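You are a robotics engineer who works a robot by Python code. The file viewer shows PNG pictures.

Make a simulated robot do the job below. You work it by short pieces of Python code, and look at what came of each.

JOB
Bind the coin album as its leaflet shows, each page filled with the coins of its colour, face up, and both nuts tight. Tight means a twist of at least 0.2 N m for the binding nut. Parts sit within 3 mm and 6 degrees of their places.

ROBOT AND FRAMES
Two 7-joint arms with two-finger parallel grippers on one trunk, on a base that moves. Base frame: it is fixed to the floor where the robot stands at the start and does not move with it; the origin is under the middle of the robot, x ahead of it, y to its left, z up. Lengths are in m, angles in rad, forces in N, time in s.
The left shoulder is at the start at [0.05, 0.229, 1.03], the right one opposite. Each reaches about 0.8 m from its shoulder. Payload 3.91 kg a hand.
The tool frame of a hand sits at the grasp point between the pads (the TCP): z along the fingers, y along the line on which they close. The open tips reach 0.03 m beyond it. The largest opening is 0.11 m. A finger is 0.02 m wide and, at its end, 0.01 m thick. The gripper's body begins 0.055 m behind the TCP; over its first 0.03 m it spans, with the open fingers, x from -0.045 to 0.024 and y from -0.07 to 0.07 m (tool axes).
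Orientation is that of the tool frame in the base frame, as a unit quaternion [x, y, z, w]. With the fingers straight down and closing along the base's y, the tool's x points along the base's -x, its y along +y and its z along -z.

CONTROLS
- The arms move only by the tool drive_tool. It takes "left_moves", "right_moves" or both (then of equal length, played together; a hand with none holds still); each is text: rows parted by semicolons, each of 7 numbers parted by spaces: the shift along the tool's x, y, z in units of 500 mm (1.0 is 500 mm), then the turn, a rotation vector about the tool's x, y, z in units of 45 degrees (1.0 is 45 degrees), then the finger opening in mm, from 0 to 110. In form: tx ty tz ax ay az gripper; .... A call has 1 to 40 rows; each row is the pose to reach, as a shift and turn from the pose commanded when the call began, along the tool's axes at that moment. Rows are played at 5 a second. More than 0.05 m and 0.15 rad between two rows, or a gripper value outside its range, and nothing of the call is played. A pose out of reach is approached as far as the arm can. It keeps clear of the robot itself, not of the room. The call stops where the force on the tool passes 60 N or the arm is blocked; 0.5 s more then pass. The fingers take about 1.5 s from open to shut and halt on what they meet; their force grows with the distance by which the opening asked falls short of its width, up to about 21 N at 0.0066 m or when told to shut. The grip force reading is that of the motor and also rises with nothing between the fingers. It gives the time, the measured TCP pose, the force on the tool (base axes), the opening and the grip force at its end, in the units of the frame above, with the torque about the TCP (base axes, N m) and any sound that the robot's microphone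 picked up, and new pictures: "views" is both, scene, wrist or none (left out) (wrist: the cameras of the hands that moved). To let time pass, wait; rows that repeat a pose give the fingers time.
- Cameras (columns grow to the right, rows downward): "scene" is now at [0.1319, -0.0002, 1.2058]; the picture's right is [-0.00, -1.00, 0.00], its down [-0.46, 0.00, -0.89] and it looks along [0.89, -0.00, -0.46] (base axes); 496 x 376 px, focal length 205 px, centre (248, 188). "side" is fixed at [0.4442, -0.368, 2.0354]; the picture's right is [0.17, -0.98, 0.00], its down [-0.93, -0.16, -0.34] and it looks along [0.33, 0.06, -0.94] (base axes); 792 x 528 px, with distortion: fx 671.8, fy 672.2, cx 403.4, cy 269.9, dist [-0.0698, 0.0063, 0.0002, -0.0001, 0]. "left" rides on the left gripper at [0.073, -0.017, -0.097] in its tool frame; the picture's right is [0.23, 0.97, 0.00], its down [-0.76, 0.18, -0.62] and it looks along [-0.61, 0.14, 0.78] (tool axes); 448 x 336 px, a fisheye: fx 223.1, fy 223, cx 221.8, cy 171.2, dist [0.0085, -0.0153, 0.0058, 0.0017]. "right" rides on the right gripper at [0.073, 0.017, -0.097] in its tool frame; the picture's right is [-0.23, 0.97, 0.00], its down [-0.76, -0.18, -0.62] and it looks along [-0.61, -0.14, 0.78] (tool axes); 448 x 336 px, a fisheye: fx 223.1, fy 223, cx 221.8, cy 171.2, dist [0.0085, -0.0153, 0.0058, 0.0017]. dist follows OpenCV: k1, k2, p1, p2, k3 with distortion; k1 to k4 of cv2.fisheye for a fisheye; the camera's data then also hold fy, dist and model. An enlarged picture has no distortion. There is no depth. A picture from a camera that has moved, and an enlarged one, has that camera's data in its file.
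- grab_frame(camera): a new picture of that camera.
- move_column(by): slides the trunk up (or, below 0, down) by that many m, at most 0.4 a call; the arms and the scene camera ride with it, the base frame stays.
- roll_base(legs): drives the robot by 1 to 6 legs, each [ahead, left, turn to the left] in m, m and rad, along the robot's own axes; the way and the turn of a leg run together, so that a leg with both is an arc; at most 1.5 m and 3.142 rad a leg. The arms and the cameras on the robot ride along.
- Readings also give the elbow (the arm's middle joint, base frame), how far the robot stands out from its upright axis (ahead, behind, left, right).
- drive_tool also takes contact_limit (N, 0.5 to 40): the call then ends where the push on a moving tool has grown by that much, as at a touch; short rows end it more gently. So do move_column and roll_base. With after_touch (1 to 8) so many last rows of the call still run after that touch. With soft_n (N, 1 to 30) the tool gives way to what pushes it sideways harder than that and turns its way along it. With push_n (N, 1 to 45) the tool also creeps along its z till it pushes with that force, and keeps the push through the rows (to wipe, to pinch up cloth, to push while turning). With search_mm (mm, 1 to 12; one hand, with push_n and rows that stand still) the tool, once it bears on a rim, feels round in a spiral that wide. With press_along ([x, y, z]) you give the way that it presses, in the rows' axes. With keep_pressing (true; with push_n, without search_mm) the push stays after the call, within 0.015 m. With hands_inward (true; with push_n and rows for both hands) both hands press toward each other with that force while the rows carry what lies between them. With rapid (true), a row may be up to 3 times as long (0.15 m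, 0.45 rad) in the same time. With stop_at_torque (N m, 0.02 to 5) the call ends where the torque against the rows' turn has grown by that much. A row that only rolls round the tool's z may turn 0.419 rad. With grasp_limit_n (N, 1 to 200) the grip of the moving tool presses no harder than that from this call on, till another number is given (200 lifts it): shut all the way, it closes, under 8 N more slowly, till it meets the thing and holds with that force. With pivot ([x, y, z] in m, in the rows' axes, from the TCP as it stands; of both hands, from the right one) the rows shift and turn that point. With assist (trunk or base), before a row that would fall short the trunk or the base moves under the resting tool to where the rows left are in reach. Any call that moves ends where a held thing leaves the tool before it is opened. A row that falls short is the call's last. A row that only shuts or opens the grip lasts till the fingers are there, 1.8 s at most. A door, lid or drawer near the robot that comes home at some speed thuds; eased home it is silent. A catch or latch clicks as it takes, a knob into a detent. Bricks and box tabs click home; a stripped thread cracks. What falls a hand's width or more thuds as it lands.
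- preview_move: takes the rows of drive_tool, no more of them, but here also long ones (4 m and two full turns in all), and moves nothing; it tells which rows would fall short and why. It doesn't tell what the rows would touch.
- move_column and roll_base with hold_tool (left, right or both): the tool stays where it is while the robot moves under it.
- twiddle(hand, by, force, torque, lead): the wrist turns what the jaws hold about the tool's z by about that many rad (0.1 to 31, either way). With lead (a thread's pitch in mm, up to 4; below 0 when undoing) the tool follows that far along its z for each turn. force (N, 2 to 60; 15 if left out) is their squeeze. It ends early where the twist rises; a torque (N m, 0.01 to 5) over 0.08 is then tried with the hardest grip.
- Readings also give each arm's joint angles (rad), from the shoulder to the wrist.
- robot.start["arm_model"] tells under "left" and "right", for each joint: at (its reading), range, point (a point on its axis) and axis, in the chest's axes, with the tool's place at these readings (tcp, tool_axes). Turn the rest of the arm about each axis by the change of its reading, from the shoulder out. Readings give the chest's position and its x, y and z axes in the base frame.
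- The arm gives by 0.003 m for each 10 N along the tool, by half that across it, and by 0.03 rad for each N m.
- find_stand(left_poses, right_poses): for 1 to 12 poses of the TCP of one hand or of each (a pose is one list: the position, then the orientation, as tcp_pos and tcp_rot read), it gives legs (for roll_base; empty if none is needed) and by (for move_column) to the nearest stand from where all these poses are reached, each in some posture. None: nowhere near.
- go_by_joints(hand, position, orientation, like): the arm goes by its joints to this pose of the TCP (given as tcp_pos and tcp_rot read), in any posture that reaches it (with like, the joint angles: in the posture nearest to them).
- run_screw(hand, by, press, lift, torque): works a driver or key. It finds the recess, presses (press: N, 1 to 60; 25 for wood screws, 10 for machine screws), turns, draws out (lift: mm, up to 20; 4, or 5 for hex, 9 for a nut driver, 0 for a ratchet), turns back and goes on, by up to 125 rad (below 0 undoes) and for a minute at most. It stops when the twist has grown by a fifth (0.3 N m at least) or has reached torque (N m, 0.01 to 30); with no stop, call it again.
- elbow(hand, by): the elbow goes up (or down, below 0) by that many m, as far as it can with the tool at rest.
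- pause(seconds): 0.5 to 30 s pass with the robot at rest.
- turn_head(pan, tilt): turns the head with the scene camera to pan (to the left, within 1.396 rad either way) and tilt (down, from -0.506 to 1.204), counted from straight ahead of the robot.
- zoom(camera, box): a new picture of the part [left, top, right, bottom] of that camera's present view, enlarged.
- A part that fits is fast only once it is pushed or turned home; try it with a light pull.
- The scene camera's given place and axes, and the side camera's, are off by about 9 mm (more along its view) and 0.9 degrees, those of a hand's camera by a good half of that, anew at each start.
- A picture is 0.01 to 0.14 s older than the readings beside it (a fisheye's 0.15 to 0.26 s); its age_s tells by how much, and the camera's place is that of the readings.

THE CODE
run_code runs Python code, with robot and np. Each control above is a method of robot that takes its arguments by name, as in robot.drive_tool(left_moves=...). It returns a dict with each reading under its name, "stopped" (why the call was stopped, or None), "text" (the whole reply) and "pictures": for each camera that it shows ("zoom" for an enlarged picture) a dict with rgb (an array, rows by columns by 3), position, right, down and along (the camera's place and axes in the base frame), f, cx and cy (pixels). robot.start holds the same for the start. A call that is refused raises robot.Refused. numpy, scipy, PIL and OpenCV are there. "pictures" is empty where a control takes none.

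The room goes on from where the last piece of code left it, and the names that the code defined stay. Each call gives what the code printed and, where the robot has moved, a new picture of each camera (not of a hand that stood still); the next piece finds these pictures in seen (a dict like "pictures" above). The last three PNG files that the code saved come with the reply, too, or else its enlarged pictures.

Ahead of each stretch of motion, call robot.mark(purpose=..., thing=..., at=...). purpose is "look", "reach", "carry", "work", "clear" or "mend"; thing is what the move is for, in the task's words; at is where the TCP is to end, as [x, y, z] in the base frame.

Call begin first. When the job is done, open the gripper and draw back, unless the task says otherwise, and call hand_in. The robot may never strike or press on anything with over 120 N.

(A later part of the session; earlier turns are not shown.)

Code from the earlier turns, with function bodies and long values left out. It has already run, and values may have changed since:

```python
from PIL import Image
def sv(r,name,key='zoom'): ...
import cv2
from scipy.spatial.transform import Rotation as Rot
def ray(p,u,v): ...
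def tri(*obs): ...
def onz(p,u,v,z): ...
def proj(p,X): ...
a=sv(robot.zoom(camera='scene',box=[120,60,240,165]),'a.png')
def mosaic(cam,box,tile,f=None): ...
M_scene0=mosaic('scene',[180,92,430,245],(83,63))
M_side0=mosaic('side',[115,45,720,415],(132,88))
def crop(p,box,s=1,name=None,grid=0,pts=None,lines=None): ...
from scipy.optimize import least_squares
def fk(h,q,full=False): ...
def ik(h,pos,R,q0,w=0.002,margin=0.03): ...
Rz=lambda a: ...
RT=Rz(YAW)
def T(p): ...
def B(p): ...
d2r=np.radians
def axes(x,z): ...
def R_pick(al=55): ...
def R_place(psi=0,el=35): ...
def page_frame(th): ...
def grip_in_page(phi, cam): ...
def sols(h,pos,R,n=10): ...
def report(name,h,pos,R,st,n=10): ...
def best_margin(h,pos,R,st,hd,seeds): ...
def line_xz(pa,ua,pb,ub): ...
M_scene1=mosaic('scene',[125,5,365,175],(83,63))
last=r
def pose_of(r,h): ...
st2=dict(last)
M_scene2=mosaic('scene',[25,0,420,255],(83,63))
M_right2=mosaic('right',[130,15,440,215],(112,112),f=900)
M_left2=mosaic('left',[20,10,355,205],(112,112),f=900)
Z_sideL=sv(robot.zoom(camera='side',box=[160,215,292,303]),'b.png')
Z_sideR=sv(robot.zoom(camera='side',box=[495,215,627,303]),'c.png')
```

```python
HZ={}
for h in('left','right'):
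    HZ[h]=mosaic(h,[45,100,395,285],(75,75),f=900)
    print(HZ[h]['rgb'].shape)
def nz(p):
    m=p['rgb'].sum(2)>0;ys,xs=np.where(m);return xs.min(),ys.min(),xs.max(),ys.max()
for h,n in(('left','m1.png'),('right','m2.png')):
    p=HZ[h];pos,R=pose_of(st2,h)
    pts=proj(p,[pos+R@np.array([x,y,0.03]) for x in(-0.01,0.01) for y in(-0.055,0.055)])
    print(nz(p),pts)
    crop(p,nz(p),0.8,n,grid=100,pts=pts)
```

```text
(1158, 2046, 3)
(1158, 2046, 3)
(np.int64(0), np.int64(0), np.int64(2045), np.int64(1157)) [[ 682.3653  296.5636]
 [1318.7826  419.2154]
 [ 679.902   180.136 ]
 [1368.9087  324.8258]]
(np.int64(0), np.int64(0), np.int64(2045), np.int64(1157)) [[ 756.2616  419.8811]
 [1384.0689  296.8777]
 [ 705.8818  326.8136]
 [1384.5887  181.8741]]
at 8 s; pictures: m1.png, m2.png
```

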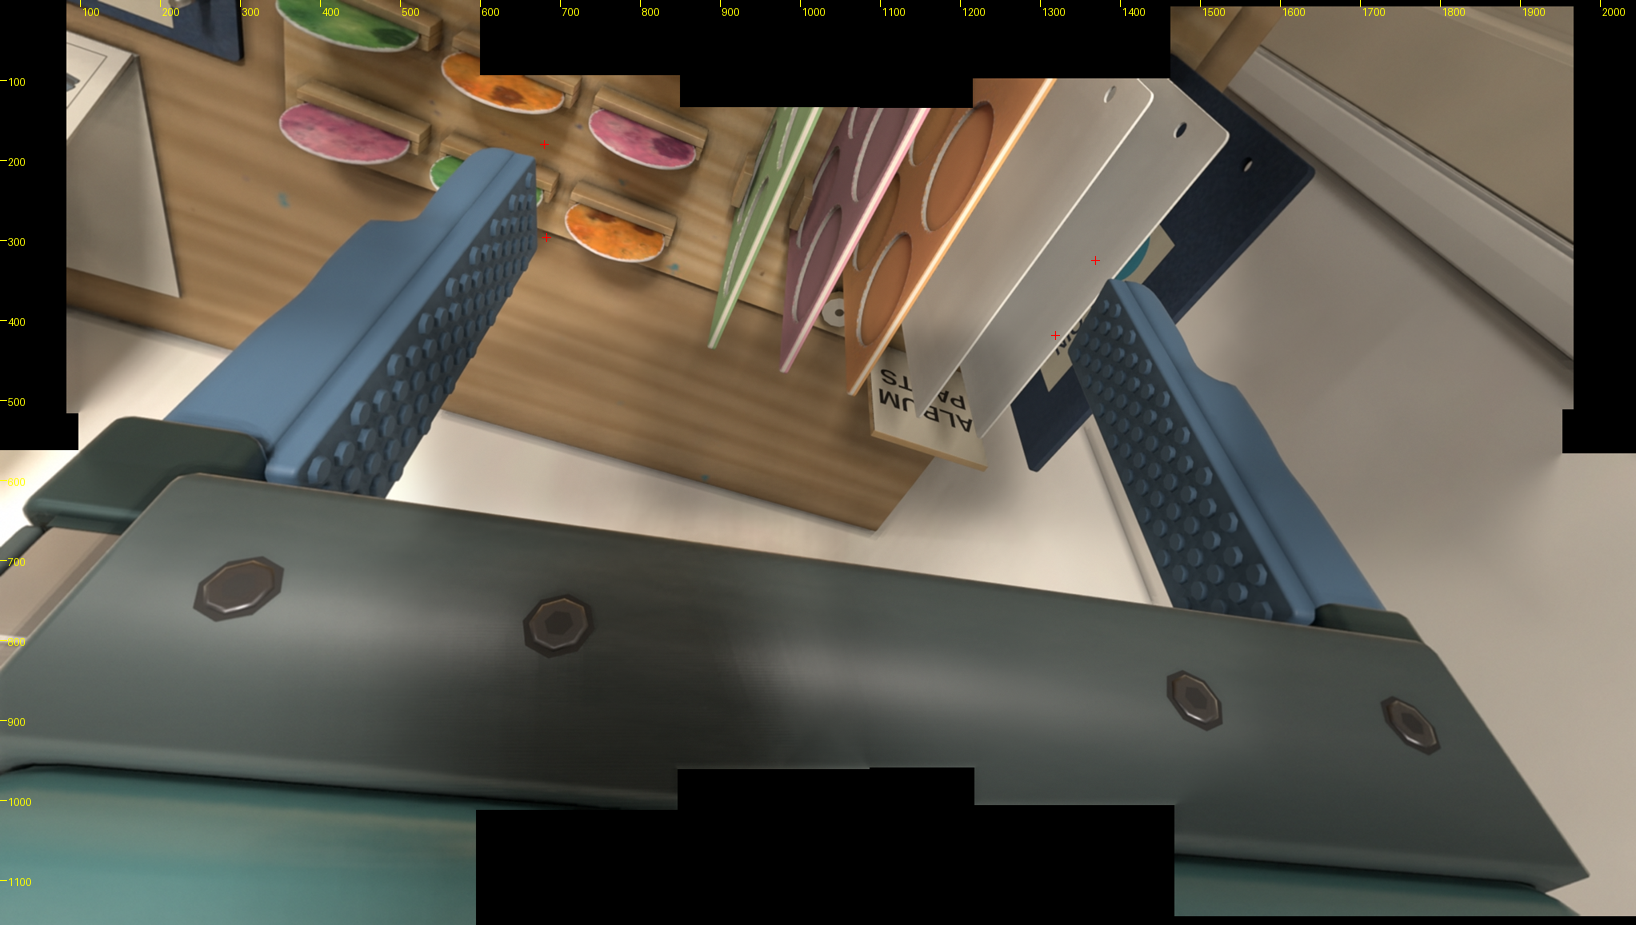

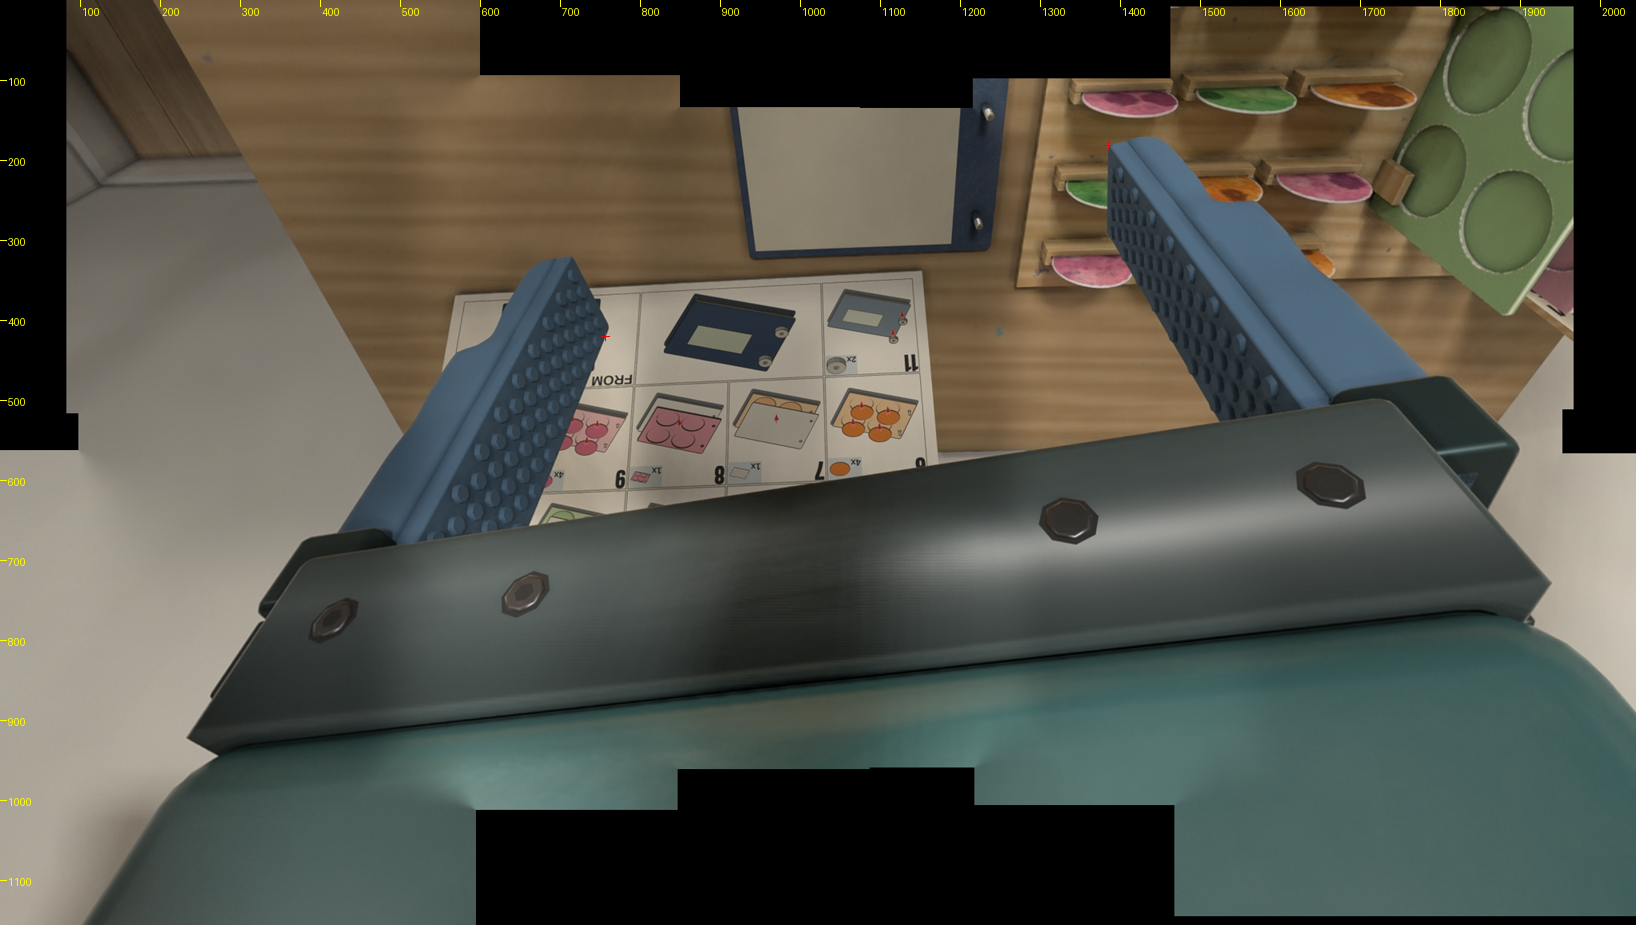

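```python
def orth(p):
    M=np.stack([p['right'],p['down'],p['along']],1).astype(float);U,_,Vt=np.linalg.svd(M);return U@Vt
ex=lambda v:Rot.from_rotvec(v).as_matrix()
# nominal hand mounts
NOM={}
for h in('left','right'):
    Rs=[];ts=[]
    for r_,p_ in((robot.start,robot.start['pictures'][h]),(st2,HZ[h])):
        pos,R=pose_of(r_,h);Rs.append(R.T@orth(p_));ts.append(R.T@(np.array(p_['position'])-pos))
    NOM[h]=(np.mean(ts,0),Rot.from_matrix(Rs).mean().as_matrix());print(h,ts,NOM[h][1].T)
def tool_from_cam(h,p):
    t,Rm=NOM[h];R=orth(p)@Rm.T;return np.array(p['position'])-R@t,R
VIEW={} # name -> (pic,cam,shot)
def addview(n,p,cam,shot): VIEW[n]=(p,cam,shot)
SHOT={} # shot -> (pos,R) reading: tool pose for hands, camera pose for the head
SHOT['L0']=tool_from_cam('left',robot.start['pictures']['left']);SHOT['R0']=tool_from_cam('right',robot.start['pictures']['right'])
SHOT['L2']=tool_from_cam('left',HZ['left']);SHOT['R2']=tool_from_cam('right',HZ['right'])
for n,p in(('H0',M_scene0),('H1',M_scene1),('H2',M_scene2)): SHOT[n]=(np.array(p['position'],float),orth(p))
addview('side0',M_side0,'side',None);addview('sideL',Z_sideL,'side',None);addview('sideR',Z_sideR,'side',None)
addview('sc0',M_scene0,'scene','H0');addview('sc0a',a,'scene','H0');addview('sc1',M_scene1,'scene','H1');addview('sc2',M_scene2,'scene','H2')
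addview('r2',M_right2,'right','R2');addview('l2',M_left2,'left','L2');addview('r2h',HZ['right'],'right','R2');addview('l2h',HZ['left'],'left','L2')
OBS=[]  # (view,point,u,v,sigma)
man={'side0':dict(FL=(2007.1,1091.4),NL=(2046.4,1525),FR=(2521,1060),NR=(2580,1492),nut=(330.9,1976.4),A=(1162.7,1774.5),B=(1088.2,1863.6),C=(1651,1882),D=(1849,1954),gh=(867.3,1677.3),BL=(2075,1010),TL=(2085,130),FU=(2989,780),FD=(2971,880)),
'sc2':dict(FL=(1550,992),NL=(1600,1182),FR=(1845,990),NR=(1948,1177),nut=(319,1387),A=(989,1292),B=(922,1344),C=(1335,1371),D=(1487,1423),gh=(747,1079),BL=(1584,963),TL=(1603,385),FU=(2090,840),FD=(2082,908)),
'sc0':dict(NL=(1006,546),FR=(1061,445),NR=(1220,523),nut=(198,735),A=(647,641),B=(627,671),C=(931,648),D=(1058,659),BL=(878,445),TL=(825,66),FU=(1178,339),FD=(1185,384)),
'sc1':dict(NL=(1078,611),FR=(1133,506),NR=(1274,570),nut=(257,870),A=(726,734),B=(706,765),C=(1003,715),D=(1121,715),BL=(955,515),TL=(882,41),FU=(1248,380),FD=(1253,432)),
'r2':dict(NL=(673,1572),FL=(658,1792),NR=(387,1582),FR=(413,1802),nut=(1802,1288),A=(1210,1427),B=(1280,1365),C=(948,1342),D=(840,1285),gh=(1540,1477),BL=(622,1828)),
'l2':dict(NR=(455,860),NL=(1058,1138),FL=(1105,1522),FR=(645,1353),nut=(2384,1462),A=(1813,1309),B=(1891,1265),C=(1445,960),BL=(1058,1558),FD=(129,1300),FU=(31,1365))}
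for v,d in man.items():
    for k,uv in d.items(): OBS.append((v,k,*uv,2.0))
TOBS=[] # (view,shot of the tool,feature,half opening,u,v,sigma)
def tob(v,sh,w,sc=1,sig=1.0,**d):
    for k,uv in d.items(): TOBS.append((v,sh,k,w,uv[0]/sc,uv[1]/sc,sig))
tob('l2h','L2',0.055,0.8,2.5,mo=(238,588),mi=(558,625),pi=(1194,700),po=(1410,725),tmp=(534,156),tmm=(537,243),tpp=(1108,280),tpm=(1068,351))
tob('r2h','R2',0.055,0.8,2.5,mo=(333,620),mi=(525,594),pi=(1068,520),po=(1331,485),tmp=(572,258),tmm=(608,328),tpp=(1109,148),tpm=(1108,233))
tob('sideL','L2',0.055,po=(97,348),pi=(200,325),mi=(445,270),mo=(545,245),tpp=(183,444))
tob('sideR','R2',0.055,po=(298,314),pi=(407,289),mi=(670,228))
tob('sc0a','L0',0.055,po=(130,153),pi=(178,153),mi=(295,154),mo=(343,154))
tob('sc0','L0',0.055,mi=(80,65),mo=(160,66))
tob('sc2','L2',0.055,0.62,2.0,tpm=(197,277),tpp=(178,291))
CAMS=['side','scene','left','right']
G0=np.array([0.024,0.052,0.028,-0.066,0.0093,0.0008,0.03]);GS=np.array([0.001,0.01,0.01,0.01,0.001,0.0007,0.0004])
def gpt(k,g,w):
    if k[0]=='t': return np.array([g[4]*(1 if k[2]=='p' else -1),(w+g[5])*(1 if k[1]=='p' else -1),g[6]])
    return np.array([g[0],(g[1] if k[1]=='o' else g[2])*(1 if k[0]=='p' else -1),g[3]])
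CAL={c:np.zeros(6) for c in CAMS};SN={};PTS={};G=G0.copy()
def shotpose(s,sn=None):
    pos,R=SHOT[s];e=(SN if sn is None else sn).get(s,np.zeros(6));return pos+e[:3],ex(e[3:])@R
def campose(v,cal=None,sn=None):
    p,cam,s=VIEW[v];e=(CAL if cal is None else cal)[cam]
    if cam=='side': pos,R=np.array(p['position'],float),orth(p)
    else:
        pos,R=shotpose(s,sn)
        if cam!='scene': pos,R=pos+R@NOM[cam][0],R@NOM[cam][1]
    return pos+R@e[:3],R@ex(e[3:])
def withpose(p,pos,R): q=dict(p);q.update(position=pos,right=R[:,0],down=R[:,1],along=R[:,2]);return q
def cv(v): return withpose(VIEW[v][0],*campose(v))
def fix(p,cam):  # calibrated copy of any picture
    e=CAL[cam];R=orth(p);return withpose(p,np.array(p['position'])+R@e[:3],R@ex(e[3:]))
def BA(verbose=True,extra=None):
    global G
    from scipy.sparse import lil_matrix
    names=sorted({o[1] for o in OBS});shots=sorted(SHOT)
    for n in names:
        if n not in PTS: PTS[n]=tri(*[(cv(o[0]),o[2],o[3]) for o in OBS if o[1]==n])[0]
    ix={n:i for i,n in enumerate(names)};nS=len(shots);o1=24;o2=o1+6*nS;o3=o2+7
    x0=np.r_[np.concatenate([CAL[c] for c in CAMS]),np.concatenate([SN.get(s,np.zeros(6)) for s in shots]),G,np.concatenate([PTS[n] for n in names])]
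    byv={}
    for o in OBS: byv.setdefault(o[0],[]).append(o)
    byv={v:(np.array([ix[o[1]] for o in L]),np.array([o[2:4] for o in L]),np.array([o[4] for o in L])) for v,L in byv.items()}
    def pj(v,pos,R,X):
        p=VIEW[v][0];c=(X-pos)@R;return np.stack([p['f']*c[:,0]/c[:,2]+p['cx']-0.5,p['f']*c[:,1]/c[:,2]+p['cy']-0.5],1)
    def f(x):
        cal={c:x[6*i:6*i+6] for i,c in enumerate(CAMS)};sn={s:x[o1+6*i:o1+6*i+6] for i,s in enumerate(shots)};g=x[o2:o3];X=x[o3:].reshape(-1,3)
        cp={v:campose(v,cal,sn) for v in VIEW};res=[]
        for v,(ii,uv,sg) in byv.items(): res.append(((pj(v,*cp[v],X[ii])-uv)/sg[:,None]).ravel())
        for v,sh,k,w,u_,v_,sg in TOBS:
            pos,R=shotpose(sh,sn);res.append((pj(v,*cp[v],(pos+R@gpt(k,g,w))[None])[0]-[u_,v_])/sg)
        for c in CAMS: s=1 if c in('side','scene') else 0.6; res.append(cal[c]/(s*np.array([.005,.005,.008,.01,.01,.01])))
        for s in shots: res.append(sn[s]/np.array([.0005]*3+[.0012]*3))
        res.append((g-G0)/GS)
        if extra: res.append(extra({n:X[i] for n,i in ix.items()}))
        return np.concatenate(res)
    # Gauss-Newton, numeric Jacobian with grouped point columns
    x=x0.copy();rowpt=np.concatenate([np.repeat(ii,2) for ii,_,_ in byv.values()]);nob=len(rowpt)
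    for it in range(8):
        r0=f(x);J=np.zeros((len(r0),len(x)))
        for j in range(o3): d=x.copy();d[j]+=1e-6;J[:,j]=(f(d)-r0)/1e-6
        if extra:
            X=x[o3:].reshape(-1,3).copy();e0=extra({n:X[i] for n,i in ix.items()});ne=len(e0)
            for j in range(X.size):
                Xd=X.copy();Xd.ravel()[j]+=1e-6;J[-ne:,o3+j]=(extra({n:Xd[i] for n,i in ix.items()})-e0)/1e-6
        for k in range(3):
            d=x.copy();d[o3+k::3]+=1e-6;dr=(f(d)-r0)/1e-6;J[np.arange(nob),o3+3*rowpt+k]=dr[:nob]
        w=np.ones(len(r0));m=nob+2*len(TOBS)
        if it>1: w[:m]=1/np.sqrt(1+(r0[:m]/2)**2)
        Jw=J*w[:,None];Hs=Jw.T@Jw;dx=np.linalg.solve(Hs+1e-6*np.eye(len(x)),-Jw.T@(r0*w));x+=dx
        if it>2 and np.abs(dx).max()<2e-5: break
    r0=f(x);sd=np.sqrt(np.diag(np.linalg.inv(Hs)))
    for i,c in enumerate(CAMS): CAL[c]=x[6*i:6*i+6].copy()
    for i,s in enumerate(shots): SN[s]=x[o1+6*i:o1+6*i+6].copy()
    G=x[o2:o3].copy()
    for n,i in ix.items(): PTS[n]=x[o3+3*i:o3+3*i+3].copy()
    if verbose:
        for i,c in enumerate(CAMS): print(c,CAL[c],'+-',sd[6*i:6*i+6])
        for s in shots: print(s,SN[s])
        print('G',G);k=0
        for v,(ii,uv,sg) in byv.items():
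            e=r0[k:k+2*len(ii)].reshape(-1,2)*sg[:,None];k+=2*len(ii);print(v,len(ii),'median px %.2f max %.1f'%(np.median(np.linalg.norm(e,axis=1)),np.abs(e).max()))
        print('tool',np.round(r0[nob:nob+2*len(TOBS)],1))
        print('pt sd',np.median(sd[o3:].reshape(-1,3),0))
def ray(p,u,v):
    fx=p['f']; fy=p.get('fy',fx)
    if 'dist' in p:
        K=np.array([[fx,0,p['cx']-.5],[0,fy,p['cy']-.5],[0,0,1.]]);q=np.array([[[u,v]]],float)
        xy=(cv2.fisheye.undistortPoints if p.get('model')=='fisheye' else cv2.undistortPoints)(q,K,np.array(p['dist'],float))[0,0]
    else: xy=np.array([(u+.5-p['cx'])/fx,(v+.5-p['cy'])/fy])
    d=np.array(p['along'])+xy[0]*np.array(p['right'])+xy[1]*np.array(p['down'])
    return np.array(p['position'],float),d/np.linalg.norm(d)
_proj=proj
def proj(p,X): return _proj(p,X)-0.5
BA()
for n in sorted(PTS): print(n,T(PTS[n]))
```

```text
left [array([ 0.0734, -0.0147, -0.0973]), array([ 0.0734, -0.0147, -0.0977])] [[ 0.2243  0.9745  0.0006]
 [-0.762   0.1758 -0.6233]
 [-0.6075  0.1394  0.782 ]]
right [array([ 0.0711,  0.0173, -0.0977]), array([ 0.0739,  0.0171, -0.0991])] [[-0.2285  0.9735  0.001 ]
 [-0.7622 -0.1783 -0.6223]
 [-0.6057 -0.1429  0.7828]]
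side [ 0.0039 -0.0077 -0.0032  0.0066 -0.0079  0.0042] +- [0.0013 0.002  0.0014 0.0023 0.0015 0.0011]
scene [-0.001   0.0032  0.0001  0.0091  0.0139 -0.0003] +- [0.0008 0.0012 0.001  0.0025 0.0017 0.0017]
left [-0.0024 -0.0039  0.0035 -0.0039  0.0083 -0.0026] +- [0.0002 0.0004 0.0007 0.0025 0.0015 0.0013]
right [-0.0013  0.0006 -0.0058 -0.0037  0.0027 -0.0062] +- [0.0002 0.0005 0.0007 0.0025 0.0015 0.0014]
H0 [ 0.      0.     -0.0001  0.0001 -0.      0.0001]
H1 [ 0.      0.0002 -0.      0.0001 -0.0002  0.0003]
H2 [ 0.     -0.0002  0.0001 -0.0003 -0.     -0.0005]
L0 [-0.0001  0.0002 -0.     -0.     -0.     -0.    ]
L2 [-0.0003 -0.0004 -0.     -0.0001  0.0003  0.0001]
R0 [0. 0. 0. 0. 0. 0.]
R2 [ 0.0002  0.0003  0.      0.0002 -0.0004 -0.0003]
G [ 0.0232  0.046   0.0252 -0.0644  0.0096  0.0011  0.03  ]
side0 14 median px 0.67 max 2.7
sc2 14 median px 0.82 max 1.5
sc0 12 median px 0.81 max 2.0
sc1 12 median px 1.04 max 3.3
r2 11 median px 0.88 max 1.9
l2 11 median px 0.90 max 5.0
tool [ 0.1 -0.5 -0.1 -0.1 -0.4 -0.   0.4  0.3  0.3  0.6 -0.3  2.6  0.6 -0.8  0.2 -0.2 -0.   0.2  0.2  0.1  0.   0.2 -0.2 -0.1 -0.1 -0.3  0.2 -0.4  0.  -0.6 -0.
 -0.3  0.9  0.4 -0.4  0.1 -0.4 -1.2  0.1  0.8 -0.2 -0.9 -0.3  1.   0.1  0.1  0.4 -1.2  0.  -0.1  0.5  0.1  0.4 -0.3  0.4 -0.1 -0.3  0.4 -0.2 -0.2 -0.1  0.1
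  0.6  0. ]
pt sd [0.0012 0.0009 0.0015]
A [ 0.6506 -0.2994  0.8684]
B [ 0.6243 -0.2762  0.8683]
BL [ 0.8909 -0.5999  0.8634]
C [ 0.6081 -0.4462  0.8675]
D [ 0.582  -0.5049  0.8679]
FD [ 0.908  -0.8931  0.8864]
FL [ 0.8633 -0.5759  0.8627]
FR [ 0.8644 -0.7449  0.8617]
FU [ 0.9269 -0.8924  0.9195]
NL [ 0.7149 -0.5758  0.8635]
NR [ 0.715  -0.7438  0.8635]
TL [ 1.0408 -0.5976  1.1234]
gh [ 0.6521 -0.2351  0.99  ]
nut [ 0.6011 -0.053   0.8801]
at 8 s; pictures: none, as the robot has not moved
```

```python
for h,sy in(('left',-1),('right',1)):
    al=np.array([-0.6066,-0.1412*sy,0.7824]);rt=np.array([-0.2267*sy,0.974,0]);al/=np.linalg.norm(al);rt-=al*(rt@al);rt/=np.linalg.norm(rt)
    NOM[h]=(np.array([0.073,0.017*sy,-0.097]),np.stack([rt,np.cross(al,rt),al],1))
CH=[]
def chest(r): return np.array(r['chest position']),np.array(r['chest axes']).T
def est_pose(r,h,pic=None,ch=None):
    L=[pose_of(r,h)]
    cp,cR=ch if ch is not None else chest(r)
    p,R=fk(h,r[h+'_joint angles']);L.append((cp+cR@p,cR@R))
    if pic is not None: L.append(tool_from_cam(h,pic))
    return np.mean([l[0] for l in L],0),Rot.from_matrix([l[1] for l in L]).mean().as_matrix()
print('chest axes check',chest(st2)[1],[ (chest(st2)[0]+chest(st2)[1]@fk(h,st2[h+'_joint angles'])[0]-pose_of(st2,h)[0]) for h in('left','right')])
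SHOT['L0']=est_pose(robot.start,'left',robot.start['pictures']['left'],(np.array([0,0,1.0303]),np.eye(3)))
SHOT['L2']=est_pose(st2,'left',HZ['left']);SHOT['R2']=est_pose(st2,'right',HZ['right']);SHOT.pop('R0');SN.pop('R0')
def rect(p,P,e1,e2,n,res,gray=True):
    g=(np.arange(n)-(n-1)/2)*res;X=P+g[None,:,None]*e1+g[:,None,None]*e2
    uv=proj(p,X.reshape(-1,3)).reshape(n,n,2).astype(np.float32)
    im=cv2.remap(p['rgb'],uv[...,0],uv[...,1],cv2.INTER_CUBIC)
    ok=uv[...,0].min()>1 and uv[...,1].min()>1 and uv[...,0].max()<p['rgb'].shape[1]-2 and uv[...,1].max()<p['rgb'].shape[0]-2
    return (im.astype(np.float32).mean(2) if gray else im),ok
def match(pa,pb,P,e1,e2,size=0.024,res=0.0003,search=0.003,blur=2.0):
    n=int(size/res)|1;m=int(search/res)
    A,oa=rect(pa,P,e1,e2,n,res);Bm,ob=rect(pb,P,e1,e2,n+2*m,res)
    if not(oa and ob) or Bm.min()<1: return None
    f=lambda I:cv2.GaussianBlur(np.log(I+10),(0,0),blur)-cv2.GaussianBlur(np.log(I+10),(0,0),blur*5)
    A=f(rect(pa,P,e1,e2,n+2*m,res)[0])[m:-m,m:-m].copy();Bm=f(Bm)
    c=cv2.matchTemplate(Bm,A,cv2.TM_CCOEFF_NORMED);j,i=np.unravel_index(c.argmax(),c.shape)
    if i in(0,2*m) or j in(0,2*m): return None
    gx=(c[j,i+1]-c[j,i-1])/2;gy=(c[j+1,i]-c[j-1,i])/2
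    Hh=np.array([[c[j,i+1]+c[j,i-1]-2*c[j,i],(c[j+1,i+1]+c[j-1,i-1]-c[j+1,i-1]-c[j-1,i+1])/4],[0,c[j+1,i]+c[j-1,i]-2*c[j,i]]]);Hh[1,0]=Hh[0,1]
    ev=np.linalg.eigvalsh(-Hh)
    if ev[0]<=0: return None
    d=-np.linalg.solve(Hh,[gx,gy])
    return P+(i-m+d[0])*res*e1+(j-m+d[1])*res*e2,c[j,i],ev[0]/ev[1]
BA(False)
EX,EY,EZ=RT[:,0],RT[:,1],np.array([0,0,1.])
cands=[]
for k in('FL','FR','NL','NR'): cands.append((k,PTS[k],EX,EY,0.014))
for k in('A','B','C','D'): cands.append((k,PTS[k],EX,EY,0.016))
cands.append(('nut',PTS['nut'],EX,EY,0.014))
l1=PTS['TL']-PTS['BL'];l1/=np.linalg.norm(l1);l2=PTS['FD']-PTS['BL'];l2-=l1*(l2@l1);l2/=np.linalg.norm(l2)
for i,s in enumerate(np.arange(0.035,0.28,0.04)):
    for j,t in enumerate(np.arange(0.035,0.40,0.05)): cands.append((f'lf{i}{j}',PTS['BL']+s*l1+t*l2,l1,l2,0.034))
for k,uv in(('tb1',(608*3,276*3)),('tb2',(756*3,649*3)),('tb3',(1034*3,613*3))): cands.append((k,onz(cv('side0'),*uv,0.860),EX,EY,0.02))
for k,uv in(('E',(346*3,343*3)),('F',(600*3,440*3)),('Gs',(794,1946))): cands.append((k,onz(cv('side0'),*uv,0.868),EX,EY,0.014))
new=[]
for k,P,e1,e2,sz in cands:
    ref=cv('side0');L=[]
    for v in('sc0','sc1','sc2','r2','l2','r2h','l2h'):
        m=match(ref,cv(v),P,e1,e2,sz)
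        if m and m[1]>0.8 and m[2]>0.12: L.append((v,k+'*',*proj(cv(v),m[0])[0],0.4 if v[0]=='s' else 0.6))
    if L: new+=L+[('side0',k+'*',*proj(ref,P)[0],0.5)]
OBS=[o for o in OBS if o[1]+'*' not in {n[1] for n in new}]+new
print(len(new),sorted({n[1] for n in new if n[1][:2]!='lf'}))
def level(P):
    out=[]
    for grp in(['A*','B*','C*','D*','E*','F*','Gs*'],['FL*','FR*','NL*','NR*'],['tb1*','tb2*','tb3*']):
        z=np.array([P[k][2] for k in grp if k in P])
        if len(z)>1: out+=list((z-z.mean())/0.0002)
    return np.array(out)
BA(extra=level)
for n in sorted({o[1] for o in OBS}):
    if n[:2]!='lf': print(n,T(PTS[n]))
```

```text
chest axes check [[ 0.9152 -0.4031 -0.0001]
 [ 0.4031  0.9152  0.0003]
 [ 0.     -0.0003  1.    ]] [array([ 0.0006, -0.0007,  0.0013]), array([-0.0005,  0.0009,  0.0011])]
312 ['A*', 'B*', 'C*', 'D*', 'F*', 'FL*', 'FR*', 'Gs*', 'NL*', 'NR*', 'nut*', 'tb1*', 'tb2*', 'tb3*']
side [ 0.0031 -0.0077 -0.0026  0.0072 -0.0078  0.0039] +- [0.0007 0.0009 0.0011 0.001  0.0007 0.0009]
scene [-0.0015  0.0028 -0.0001  0.0098  0.0137 -0.0014] +- [0.0006 0.0006 0.0008 0.0011 0.0011 0.001 ]
left [-0.0002 -0.0036  0.0032 -0.0054  0.007  -0.0026] +- [0.0002 0.0003 0.0005 0.0014 0.0011 0.0011]
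right [-0.0011  0.0016 -0.0067 -0.0045  0.0028 -0.0064] +- [0.0002 0.0003 0.0006 0.0014 0.0012 0.0011]
H0 [-0.0001  0.0001 -0.0001  0.0001  0.0001 -0.0002]
H1 [-0.      0.0001 -0.     -0.0001 -0.0001 -0.0001]
H2 [ 0.0003 -0.0002  0.0001 -0.     -0.0001  0.0001]
L0 [-0.0001  0.0002  0.0001 -0.0001 -0.      0.    ]
L2 [ 0.0001 -0.0006  0.0002 -0.0005  0.0004  0.0005]
R2 [-0.0001  0.0004 -0.0003  0.0003 -0.0007  0.0001]
G [ 0.0233  0.046   0.0252 -0.0644  0.0096  0.0011  0.03  ]
side0 68 median px 0.11 max 3.2
sc2 64 median px 0.07 max 2.3
sc0 58 median px 0.07 max 1.5
sc1 60 median px 0.07 max 3.2
r2 34 median px 0.14 max 1.6
l2 26 median px 0.59 max 3.5
r2h 23 median px 0.15 max 0.3
l2h 2 median px 0.10 max 0.1
tool [ 0.6 -0.6  0.6 -0.1  0.1  0.3  0.7  0.8  0.3  0.4 -0.3  2.2  1.  -0.5  0.5 -0.   0.1  0.1  0.5  0.   0.2  0.4 -0.3  0.3 -0.5 -0.5 -0.3 -0.7  0.1 -0.4 -0.1
 -0.2  0.9  0.3 -0.1  0.   0.4 -0.9  1.1  1.2 -0.2 -0.9 -0.4  0.9  0.2  0.   0.8 -1.1  0.1 -0.3  0.5 -0.   0.4 -0.3  0.4 -0.  -0.4  0.5 -0.2 -0.   1.4  0.
  2.  -0.1]
pt sd [0.0008 0.0007 0.0008]
A* [ 0.6511 -0.2989  0.8687]
B* [ 0.6249 -0.2758  0.8687]
BL [ 0.891  -0.5988  0.8649]
C* [ 0.6086 -0.4456  0.8687]
D* [ 0.5827 -0.5042  0.8686]
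F* [ 0.7868 -0.5026  0.8687]
FD [ 0.9078 -0.8916  0.8885]
FL* [ 0.8633 -0.575   0.8648]
FR* [ 0.8639 -0.7435  0.8648]
FU [ 0.9266 -0.8908  0.9216]
Gs* [ 0.605  -0.1873  0.8687]
NL* [ 0.7151 -0.575   0.8648]
NR* [ 0.7151 -0.7429  0.865 ]
TL [ 1.0406 -0.5965  1.1247]
gh [ 0.6525 -0.2346  0.9906]
nut* [ 0.6019 -0.0527  0.8805]
tb1* [ 0.9653 -0.5225  0.8598]
tb2* [ 0.5795 -0.6308  0.8598]
tb3* [ 0.597  -0.8879  0.8598]
at 8 s; pictures: none, as the robot has not moved
```

```python
def ortho(p,O,e1,e2,w,h,res):
    g1=np.arange(int(w/res))*res;g2=np.arange(int(h/res))*res
    X=O+g1[None,:,None]*e1+g2[:,None,None]*e2
    uv=proj(p,X.reshape(-1,3)).reshape(len(g2),len(g1),2).astype(np.float32)
    return cv2.remap(p['rgb'],uv[...,0],uv[...,1],cv2.INTER_CUBIC)
def edgefit_circle(p,C,e1,e2,r,angs,band=0.002,sign=0,chan=None,res=0.0001):
    pts=[];g=np.arange(-band,band+1e-9,res)
    for a_ in angs:
        d=np.cos(a_)*e1+np.sin(a_)*e2;t=np.cross(np.cross(e1,e2),d)
        X=C+(r+g)[None,:,None]*d+(np.array([-1,0,1])*r*0.015)[:,None,None]*t
        uv=proj(p,X.reshape(-1,3)).reshape(3,len(g),2).astype(np.float32)
        I=cv2.remap(p['rgb'],uv[...,0],uv[...,1],cv2.INTER_CUBIC).astype(float).mean(0)
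        I=cv2.GaussianBlur(I,(1,0),0,sigmaY=1.5) if False else I
        from scipy.ndimage import gaussian_filter1d as gf
        D=gf(I,1.5,axis=0,order=1)
        s=np.linalg.norm(D,axis=1) if sign==0 else sign*(D.mean(1) if chan is None else D@np.array(chan))
        k=int(np.argmax(s[2:-2]))+2;den=s[k-1]-2*s[k]+s[k+1];k2=k+(0.5*(s[k-1]-s[k+1])/den if den<0 else 0)
        rr=r-band+k2*res;pts.append([rr*np.cos(a_),rr*np.sin(a_)])
    return np.array(pts)
def fitc(pts,r0,fixr=False):
    s=least_squares(lambda x:np.r_[np.linalg.norm(pts-x[:2],axis=1)-x[2],(x[2]-r0)*(1e3 if fixr else 0)],[0,0,r0],loss='cauchy',f_scale=0.00015)
    return s.x,np.median(np.abs(s.fun[:-1]))
y0=-0.2346
ims=[ortho(cv(v),B([0.625,y0,1.035]),EX,-EZ,0.225,0.175,0.0003) for v in('r2','sc2','side0')]
Image.fromarray(np.concatenate([np.concatenate(ims[:2],1),np.concatenate([ims[2],(ims[0]//2+ims[2]//2)],1)],0)).save('m1.png')
ims=[ortho(cv(v),B([0.85,-0.54,0.885]),-EY,-EX,0.04,0.13,0.00015) for v in('side0','sc2','r2h','r2','l2')]
Image.fromarray(np.concatenate(ims,1)).save('m2.png')
```

```text
at 8 s; pictures: m1.png, m2.png
```

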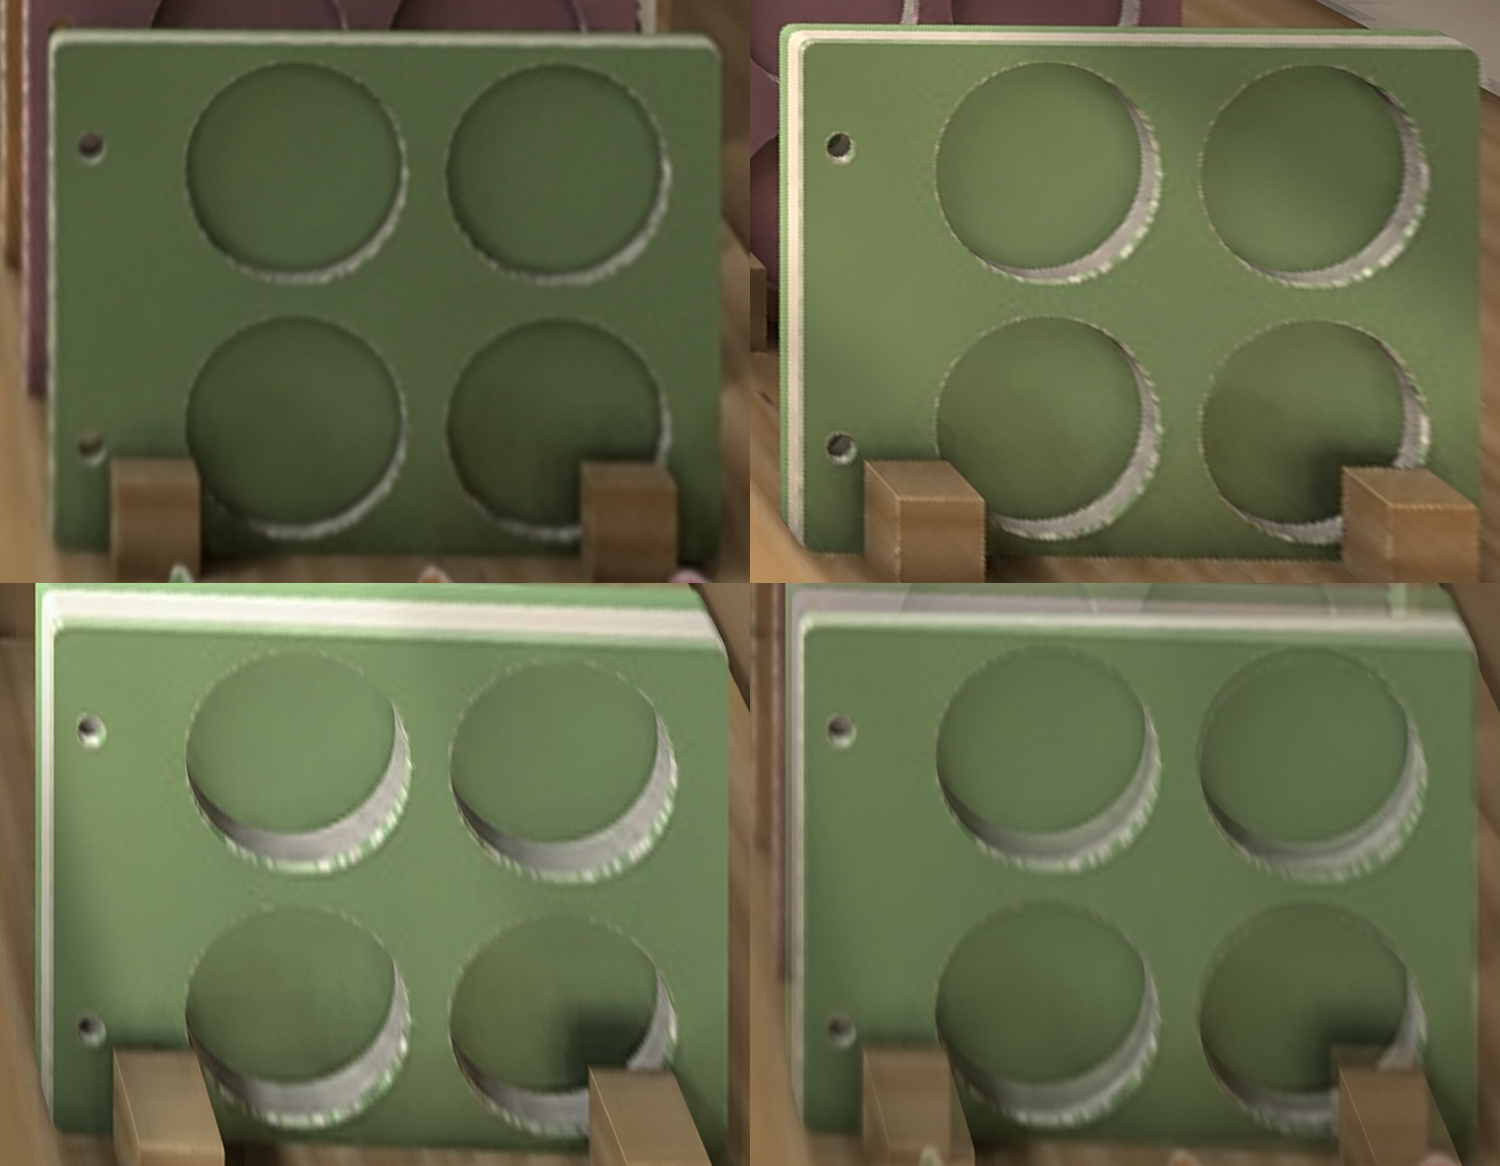

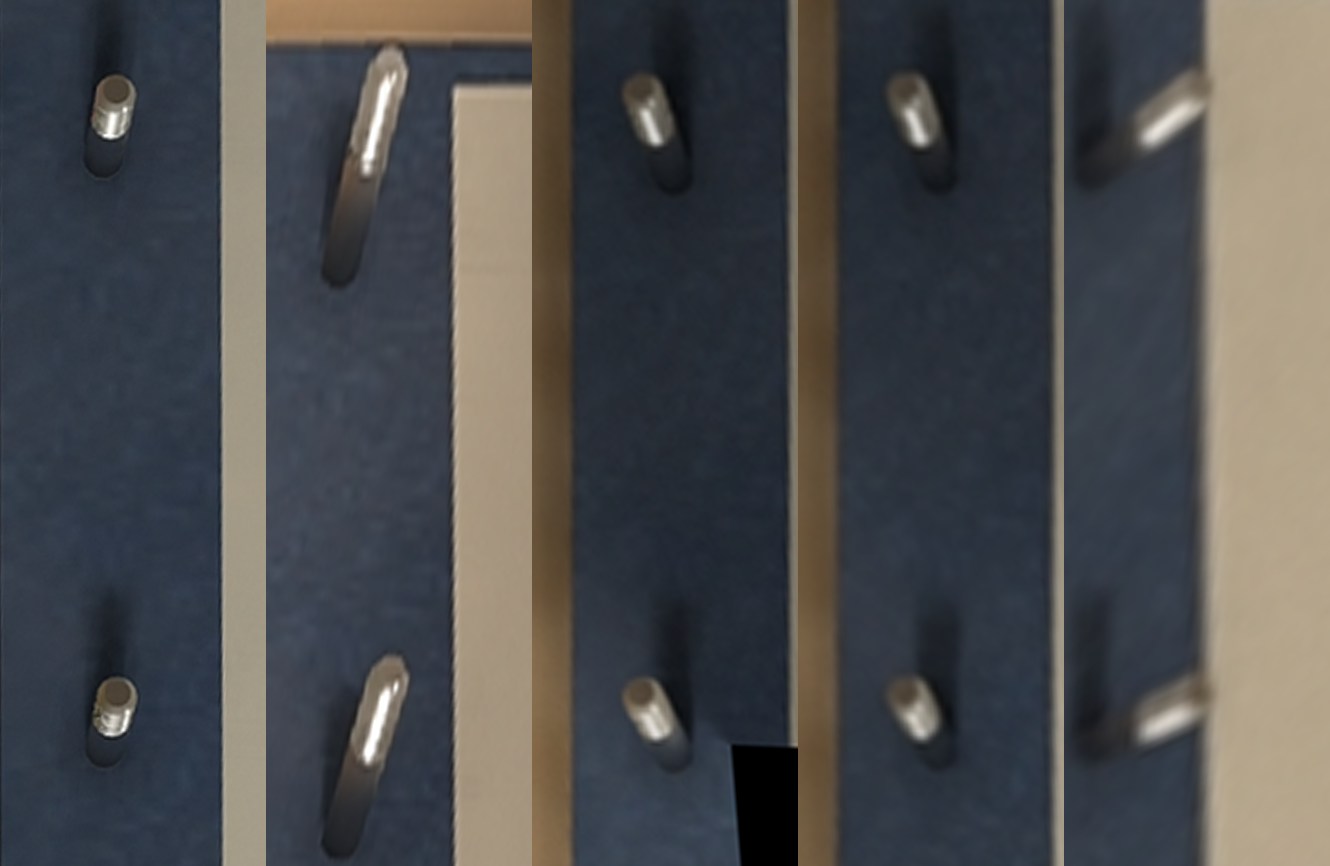

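```python
from scipy.ndimage import gaussian_filter1d as gf
O=B([0.85,-0.54,0.885])
def o2px(v,i,j): return (cv(v),*proj(cv(v),O-EY*i*0.00015-EX*j*0.00015)[0])
PF=tri(o2px('side0',117,91),o2px('sc2',123,56),o2px('r2h',106,87));PN=tri(o2px('side0',117,692),o2px('sc2',125,667),o2px('r2h',106,689))
print(T(PF[0]),PF[1],T(PN[0]),PN[1]);PF,PN=PF[0],PN[0]
def profile_edges(p,P,D,score,band,res=0.0001,smooth=1.5):
    # P (n,3) points, D (n,3) unit search directions; returns pixel positions of the best edge, strength, mm per px along D
    g=np.arange(-band,band+1e-9,res);X=P[:,None,:]+g[None,:,None]*D[:,None,:]
    uv=proj(p,X.reshape(-1,3)).reshape(len(P),len(g),2).astype(np.float32)
    I=cv2.remap(p['rgb'],uv[...,0],uv[...,1],cv2.INTER_CUBIC).astype(float)
    s=score(I,smooth);k=np.argmax(s[:,2:-2],1)+2;n=np.arange(len(P))
    a_,b_,c_=s[n,k-1],s[n,k],s[n,k+1];den=np.minimum(a_-2*b_+c_,-1e-9);k2=k+np.clip(0.5*(a_-c_)/den,-1,1)
    E=P+(-band+k2*res)[:,None]*D
    ok=(uv[...,0].min(1)>0)&(uv[...,1].min(1)>0)&(uv[...,0].max(1)<p['rgb'].shape[1])&(uv[...,1].max(1)<p['rgb'].shape[0])&(I.sum(2).min(1)>3)
    return E,b_*ok
sc_white=lambda I,s:gf(I.min(2),s,axis=1,order=1)          # gets whiter outward
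sc_any=lambda I,s:np.linalg.norm(gf(I,s,axis=1,order=1),axis=2)
def fit_circle(views,C,R,r,score=sc_white,bands=(0.004,0.002,0.001),fixr=False,prior=(0.01,0.05),ret=False):
    # views: list of (pic, angles); R columns e1,e2,n
    C0,R0=C.copy(),R.copy()
    for band in bands:
        data=[]
        for p,an in views:
            D=np.cos(an)[:,None]*R[:,0]+np.sin(an)[:,None]*R[:,1];Tn=np.cross(R[:,2],D)
            E,st=profile_edges(p,C+r*D,D,score,band);m=st>0.25*np.percentile(st,70)
            o=np.array(p['position']);d=E-o;dist=np.linalg.norm(d,axis=1);d/=dist[:,None]
            nn=np.cross(d,Tn);nn/=np.linalg.norm(nn,axis=1)[:,None]
            w=np.abs((nn*D).sum(1))*p['f']/dist   # px per m
            data.append((o,d[m],w[m]))
        def f(x):
            Cc=C+x[:3];Rc=R@ex([x[3],x[4],0]);n=Rc[:,2];out=[]
            for o,d,w in data:
                X=o+d*((Cc-o)@n/(d@n))[:,None];out.append((np.linalg.norm(X-Cc,axis=1)-(r+x[5]))*w)
            out.append(0.5*(Cc-C0)/prior[0]);out.append(0.5*np.cross(n,R0[:,2])/prior[1]);out.append([x[5]*(1e5 if fixr else 10)])
            return np.concatenate(out)
        s=least_squares(f,np.zeros(6),loss='cauchy',f_scale=0.7,x_scale=[1e-3]*3+[1e-2]*2+[1e-3]);x=s.x
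        C=C+x[:3];R=R@ex([x[3],x[4],0]);r+=x[5]
    return C,R,r,float(np.median(np.abs(s.fun[:-7])))
def circ(C,R,r,n=48): an=np.linspace(0,2*np.pi,n);return C+r*(np.cos(an)[:,None]*R[:,0]+np.sin(an)[:,None]*R[:,1])
Rc0=np.stack([-EY,EZ,-EX],1)
tops_sc={(0,0):(610,723),(0,1):(732,722),(0,2):(853,722),(1,0):(627,655),(1,1):(738,655),(1,2):(848,654),(2,0):(642,598),(2,1):(743,598),(2,2):(844,597),(3,0):(652,550),(3,1):(748,550),(3,2):(841,549)}
tops_sd={(0,0):(388,558),(0,1):(477,553),(0,2):(566,548),(1,0):(387,484),(1,1):(475,479),(1,2):(562,475),(2,0):(387,413),(2,1):(472,409),(2,2):(559,404),(3,0):(387,346),(3,1):(471,341),(3,2):(555,337)}
COIN={}
for k in tops_sc:
    tp=tri((cv('sc2'),*(np.array(tops_sc[k])/0.62)),(cv('side0'),*(np.array(tops_sd[k])*3.)))[0]
    an=d2r(np.linspace(-10,190,60))
    C,R,r_,e=fit_circle([(cv('sc2'),an),(cv('side0'),an)],tp-[0,0,0.031],Rc0,0.030,bands=(0.006,0.003,0.002))
    COIN[k]=(C,R,r_);print(k,T(C),T(R[:,2]),round(r_,4),round(e,2))
crop(M_scene2,[880,860,1480,1300],2,'m1.png',lines=[proj(cv('sc2'),circ(*COIN[k])) for k in COIN])
```

```text
[ 0.834  -0.5569  0.8906] [0.0002, 0.0003, 0.0002] [ 0.7445 -0.5571  0.8901] [0.0001, 0.0001, 0.0002]
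(0, 0) [ 0.6642 -0.3028  0.9003] [-1.      0.0037 -0.0075] 0.0308 0.29
(0, 1) [ 0.6636 -0.383   0.8999] [-1.      0.0055 -0.0022] 0.0309 0.39
(0, 2) [ 0.6629 -0.463   0.8998] [-1.      0.006  -0.0016] 0.0309 0.36
(1, 0) [ 0.7322 -0.3034  0.9003] [-1.      0.0031 -0.0031] 0.0307 0.51
(1, 1) [ 0.7316 -0.3835  0.9003] [-1.      0.0035 -0.003 ] 0.0308 0.39
(1, 2) [ 0.731  -0.4637  0.9001] [-1.      0.0086 -0.0003] 0.0308 0.38
(2, 0) [ 0.8001 -0.304   0.9002] [-1.      0.0041  0.0044] 0.0308 0.36
(2, 1) [ 0.7996 -0.384   0.9003] [-1.      0.005  -0.0062] 0.0308 0.38
(2, 2) [ 0.7988 -0.4642  0.9004] [-0.9999  0.0107  0.0019] 0.0306 0.38
(3, 0) [ 0.8684 -0.3046  0.9003] [-0.9999  0.0097 -0.0057] 0.0307 0.4
(3, 1) [ 0.8676 -0.3845  0.9002] [-1.      0.0043 -0.0021] 0.0308 0.41
(3, 2) [ 0.867  -0.4645  0.9002] [-1.      0.0053 -0.0036] 0.0308 0.36
at 8 s; pictures: m1.png
```

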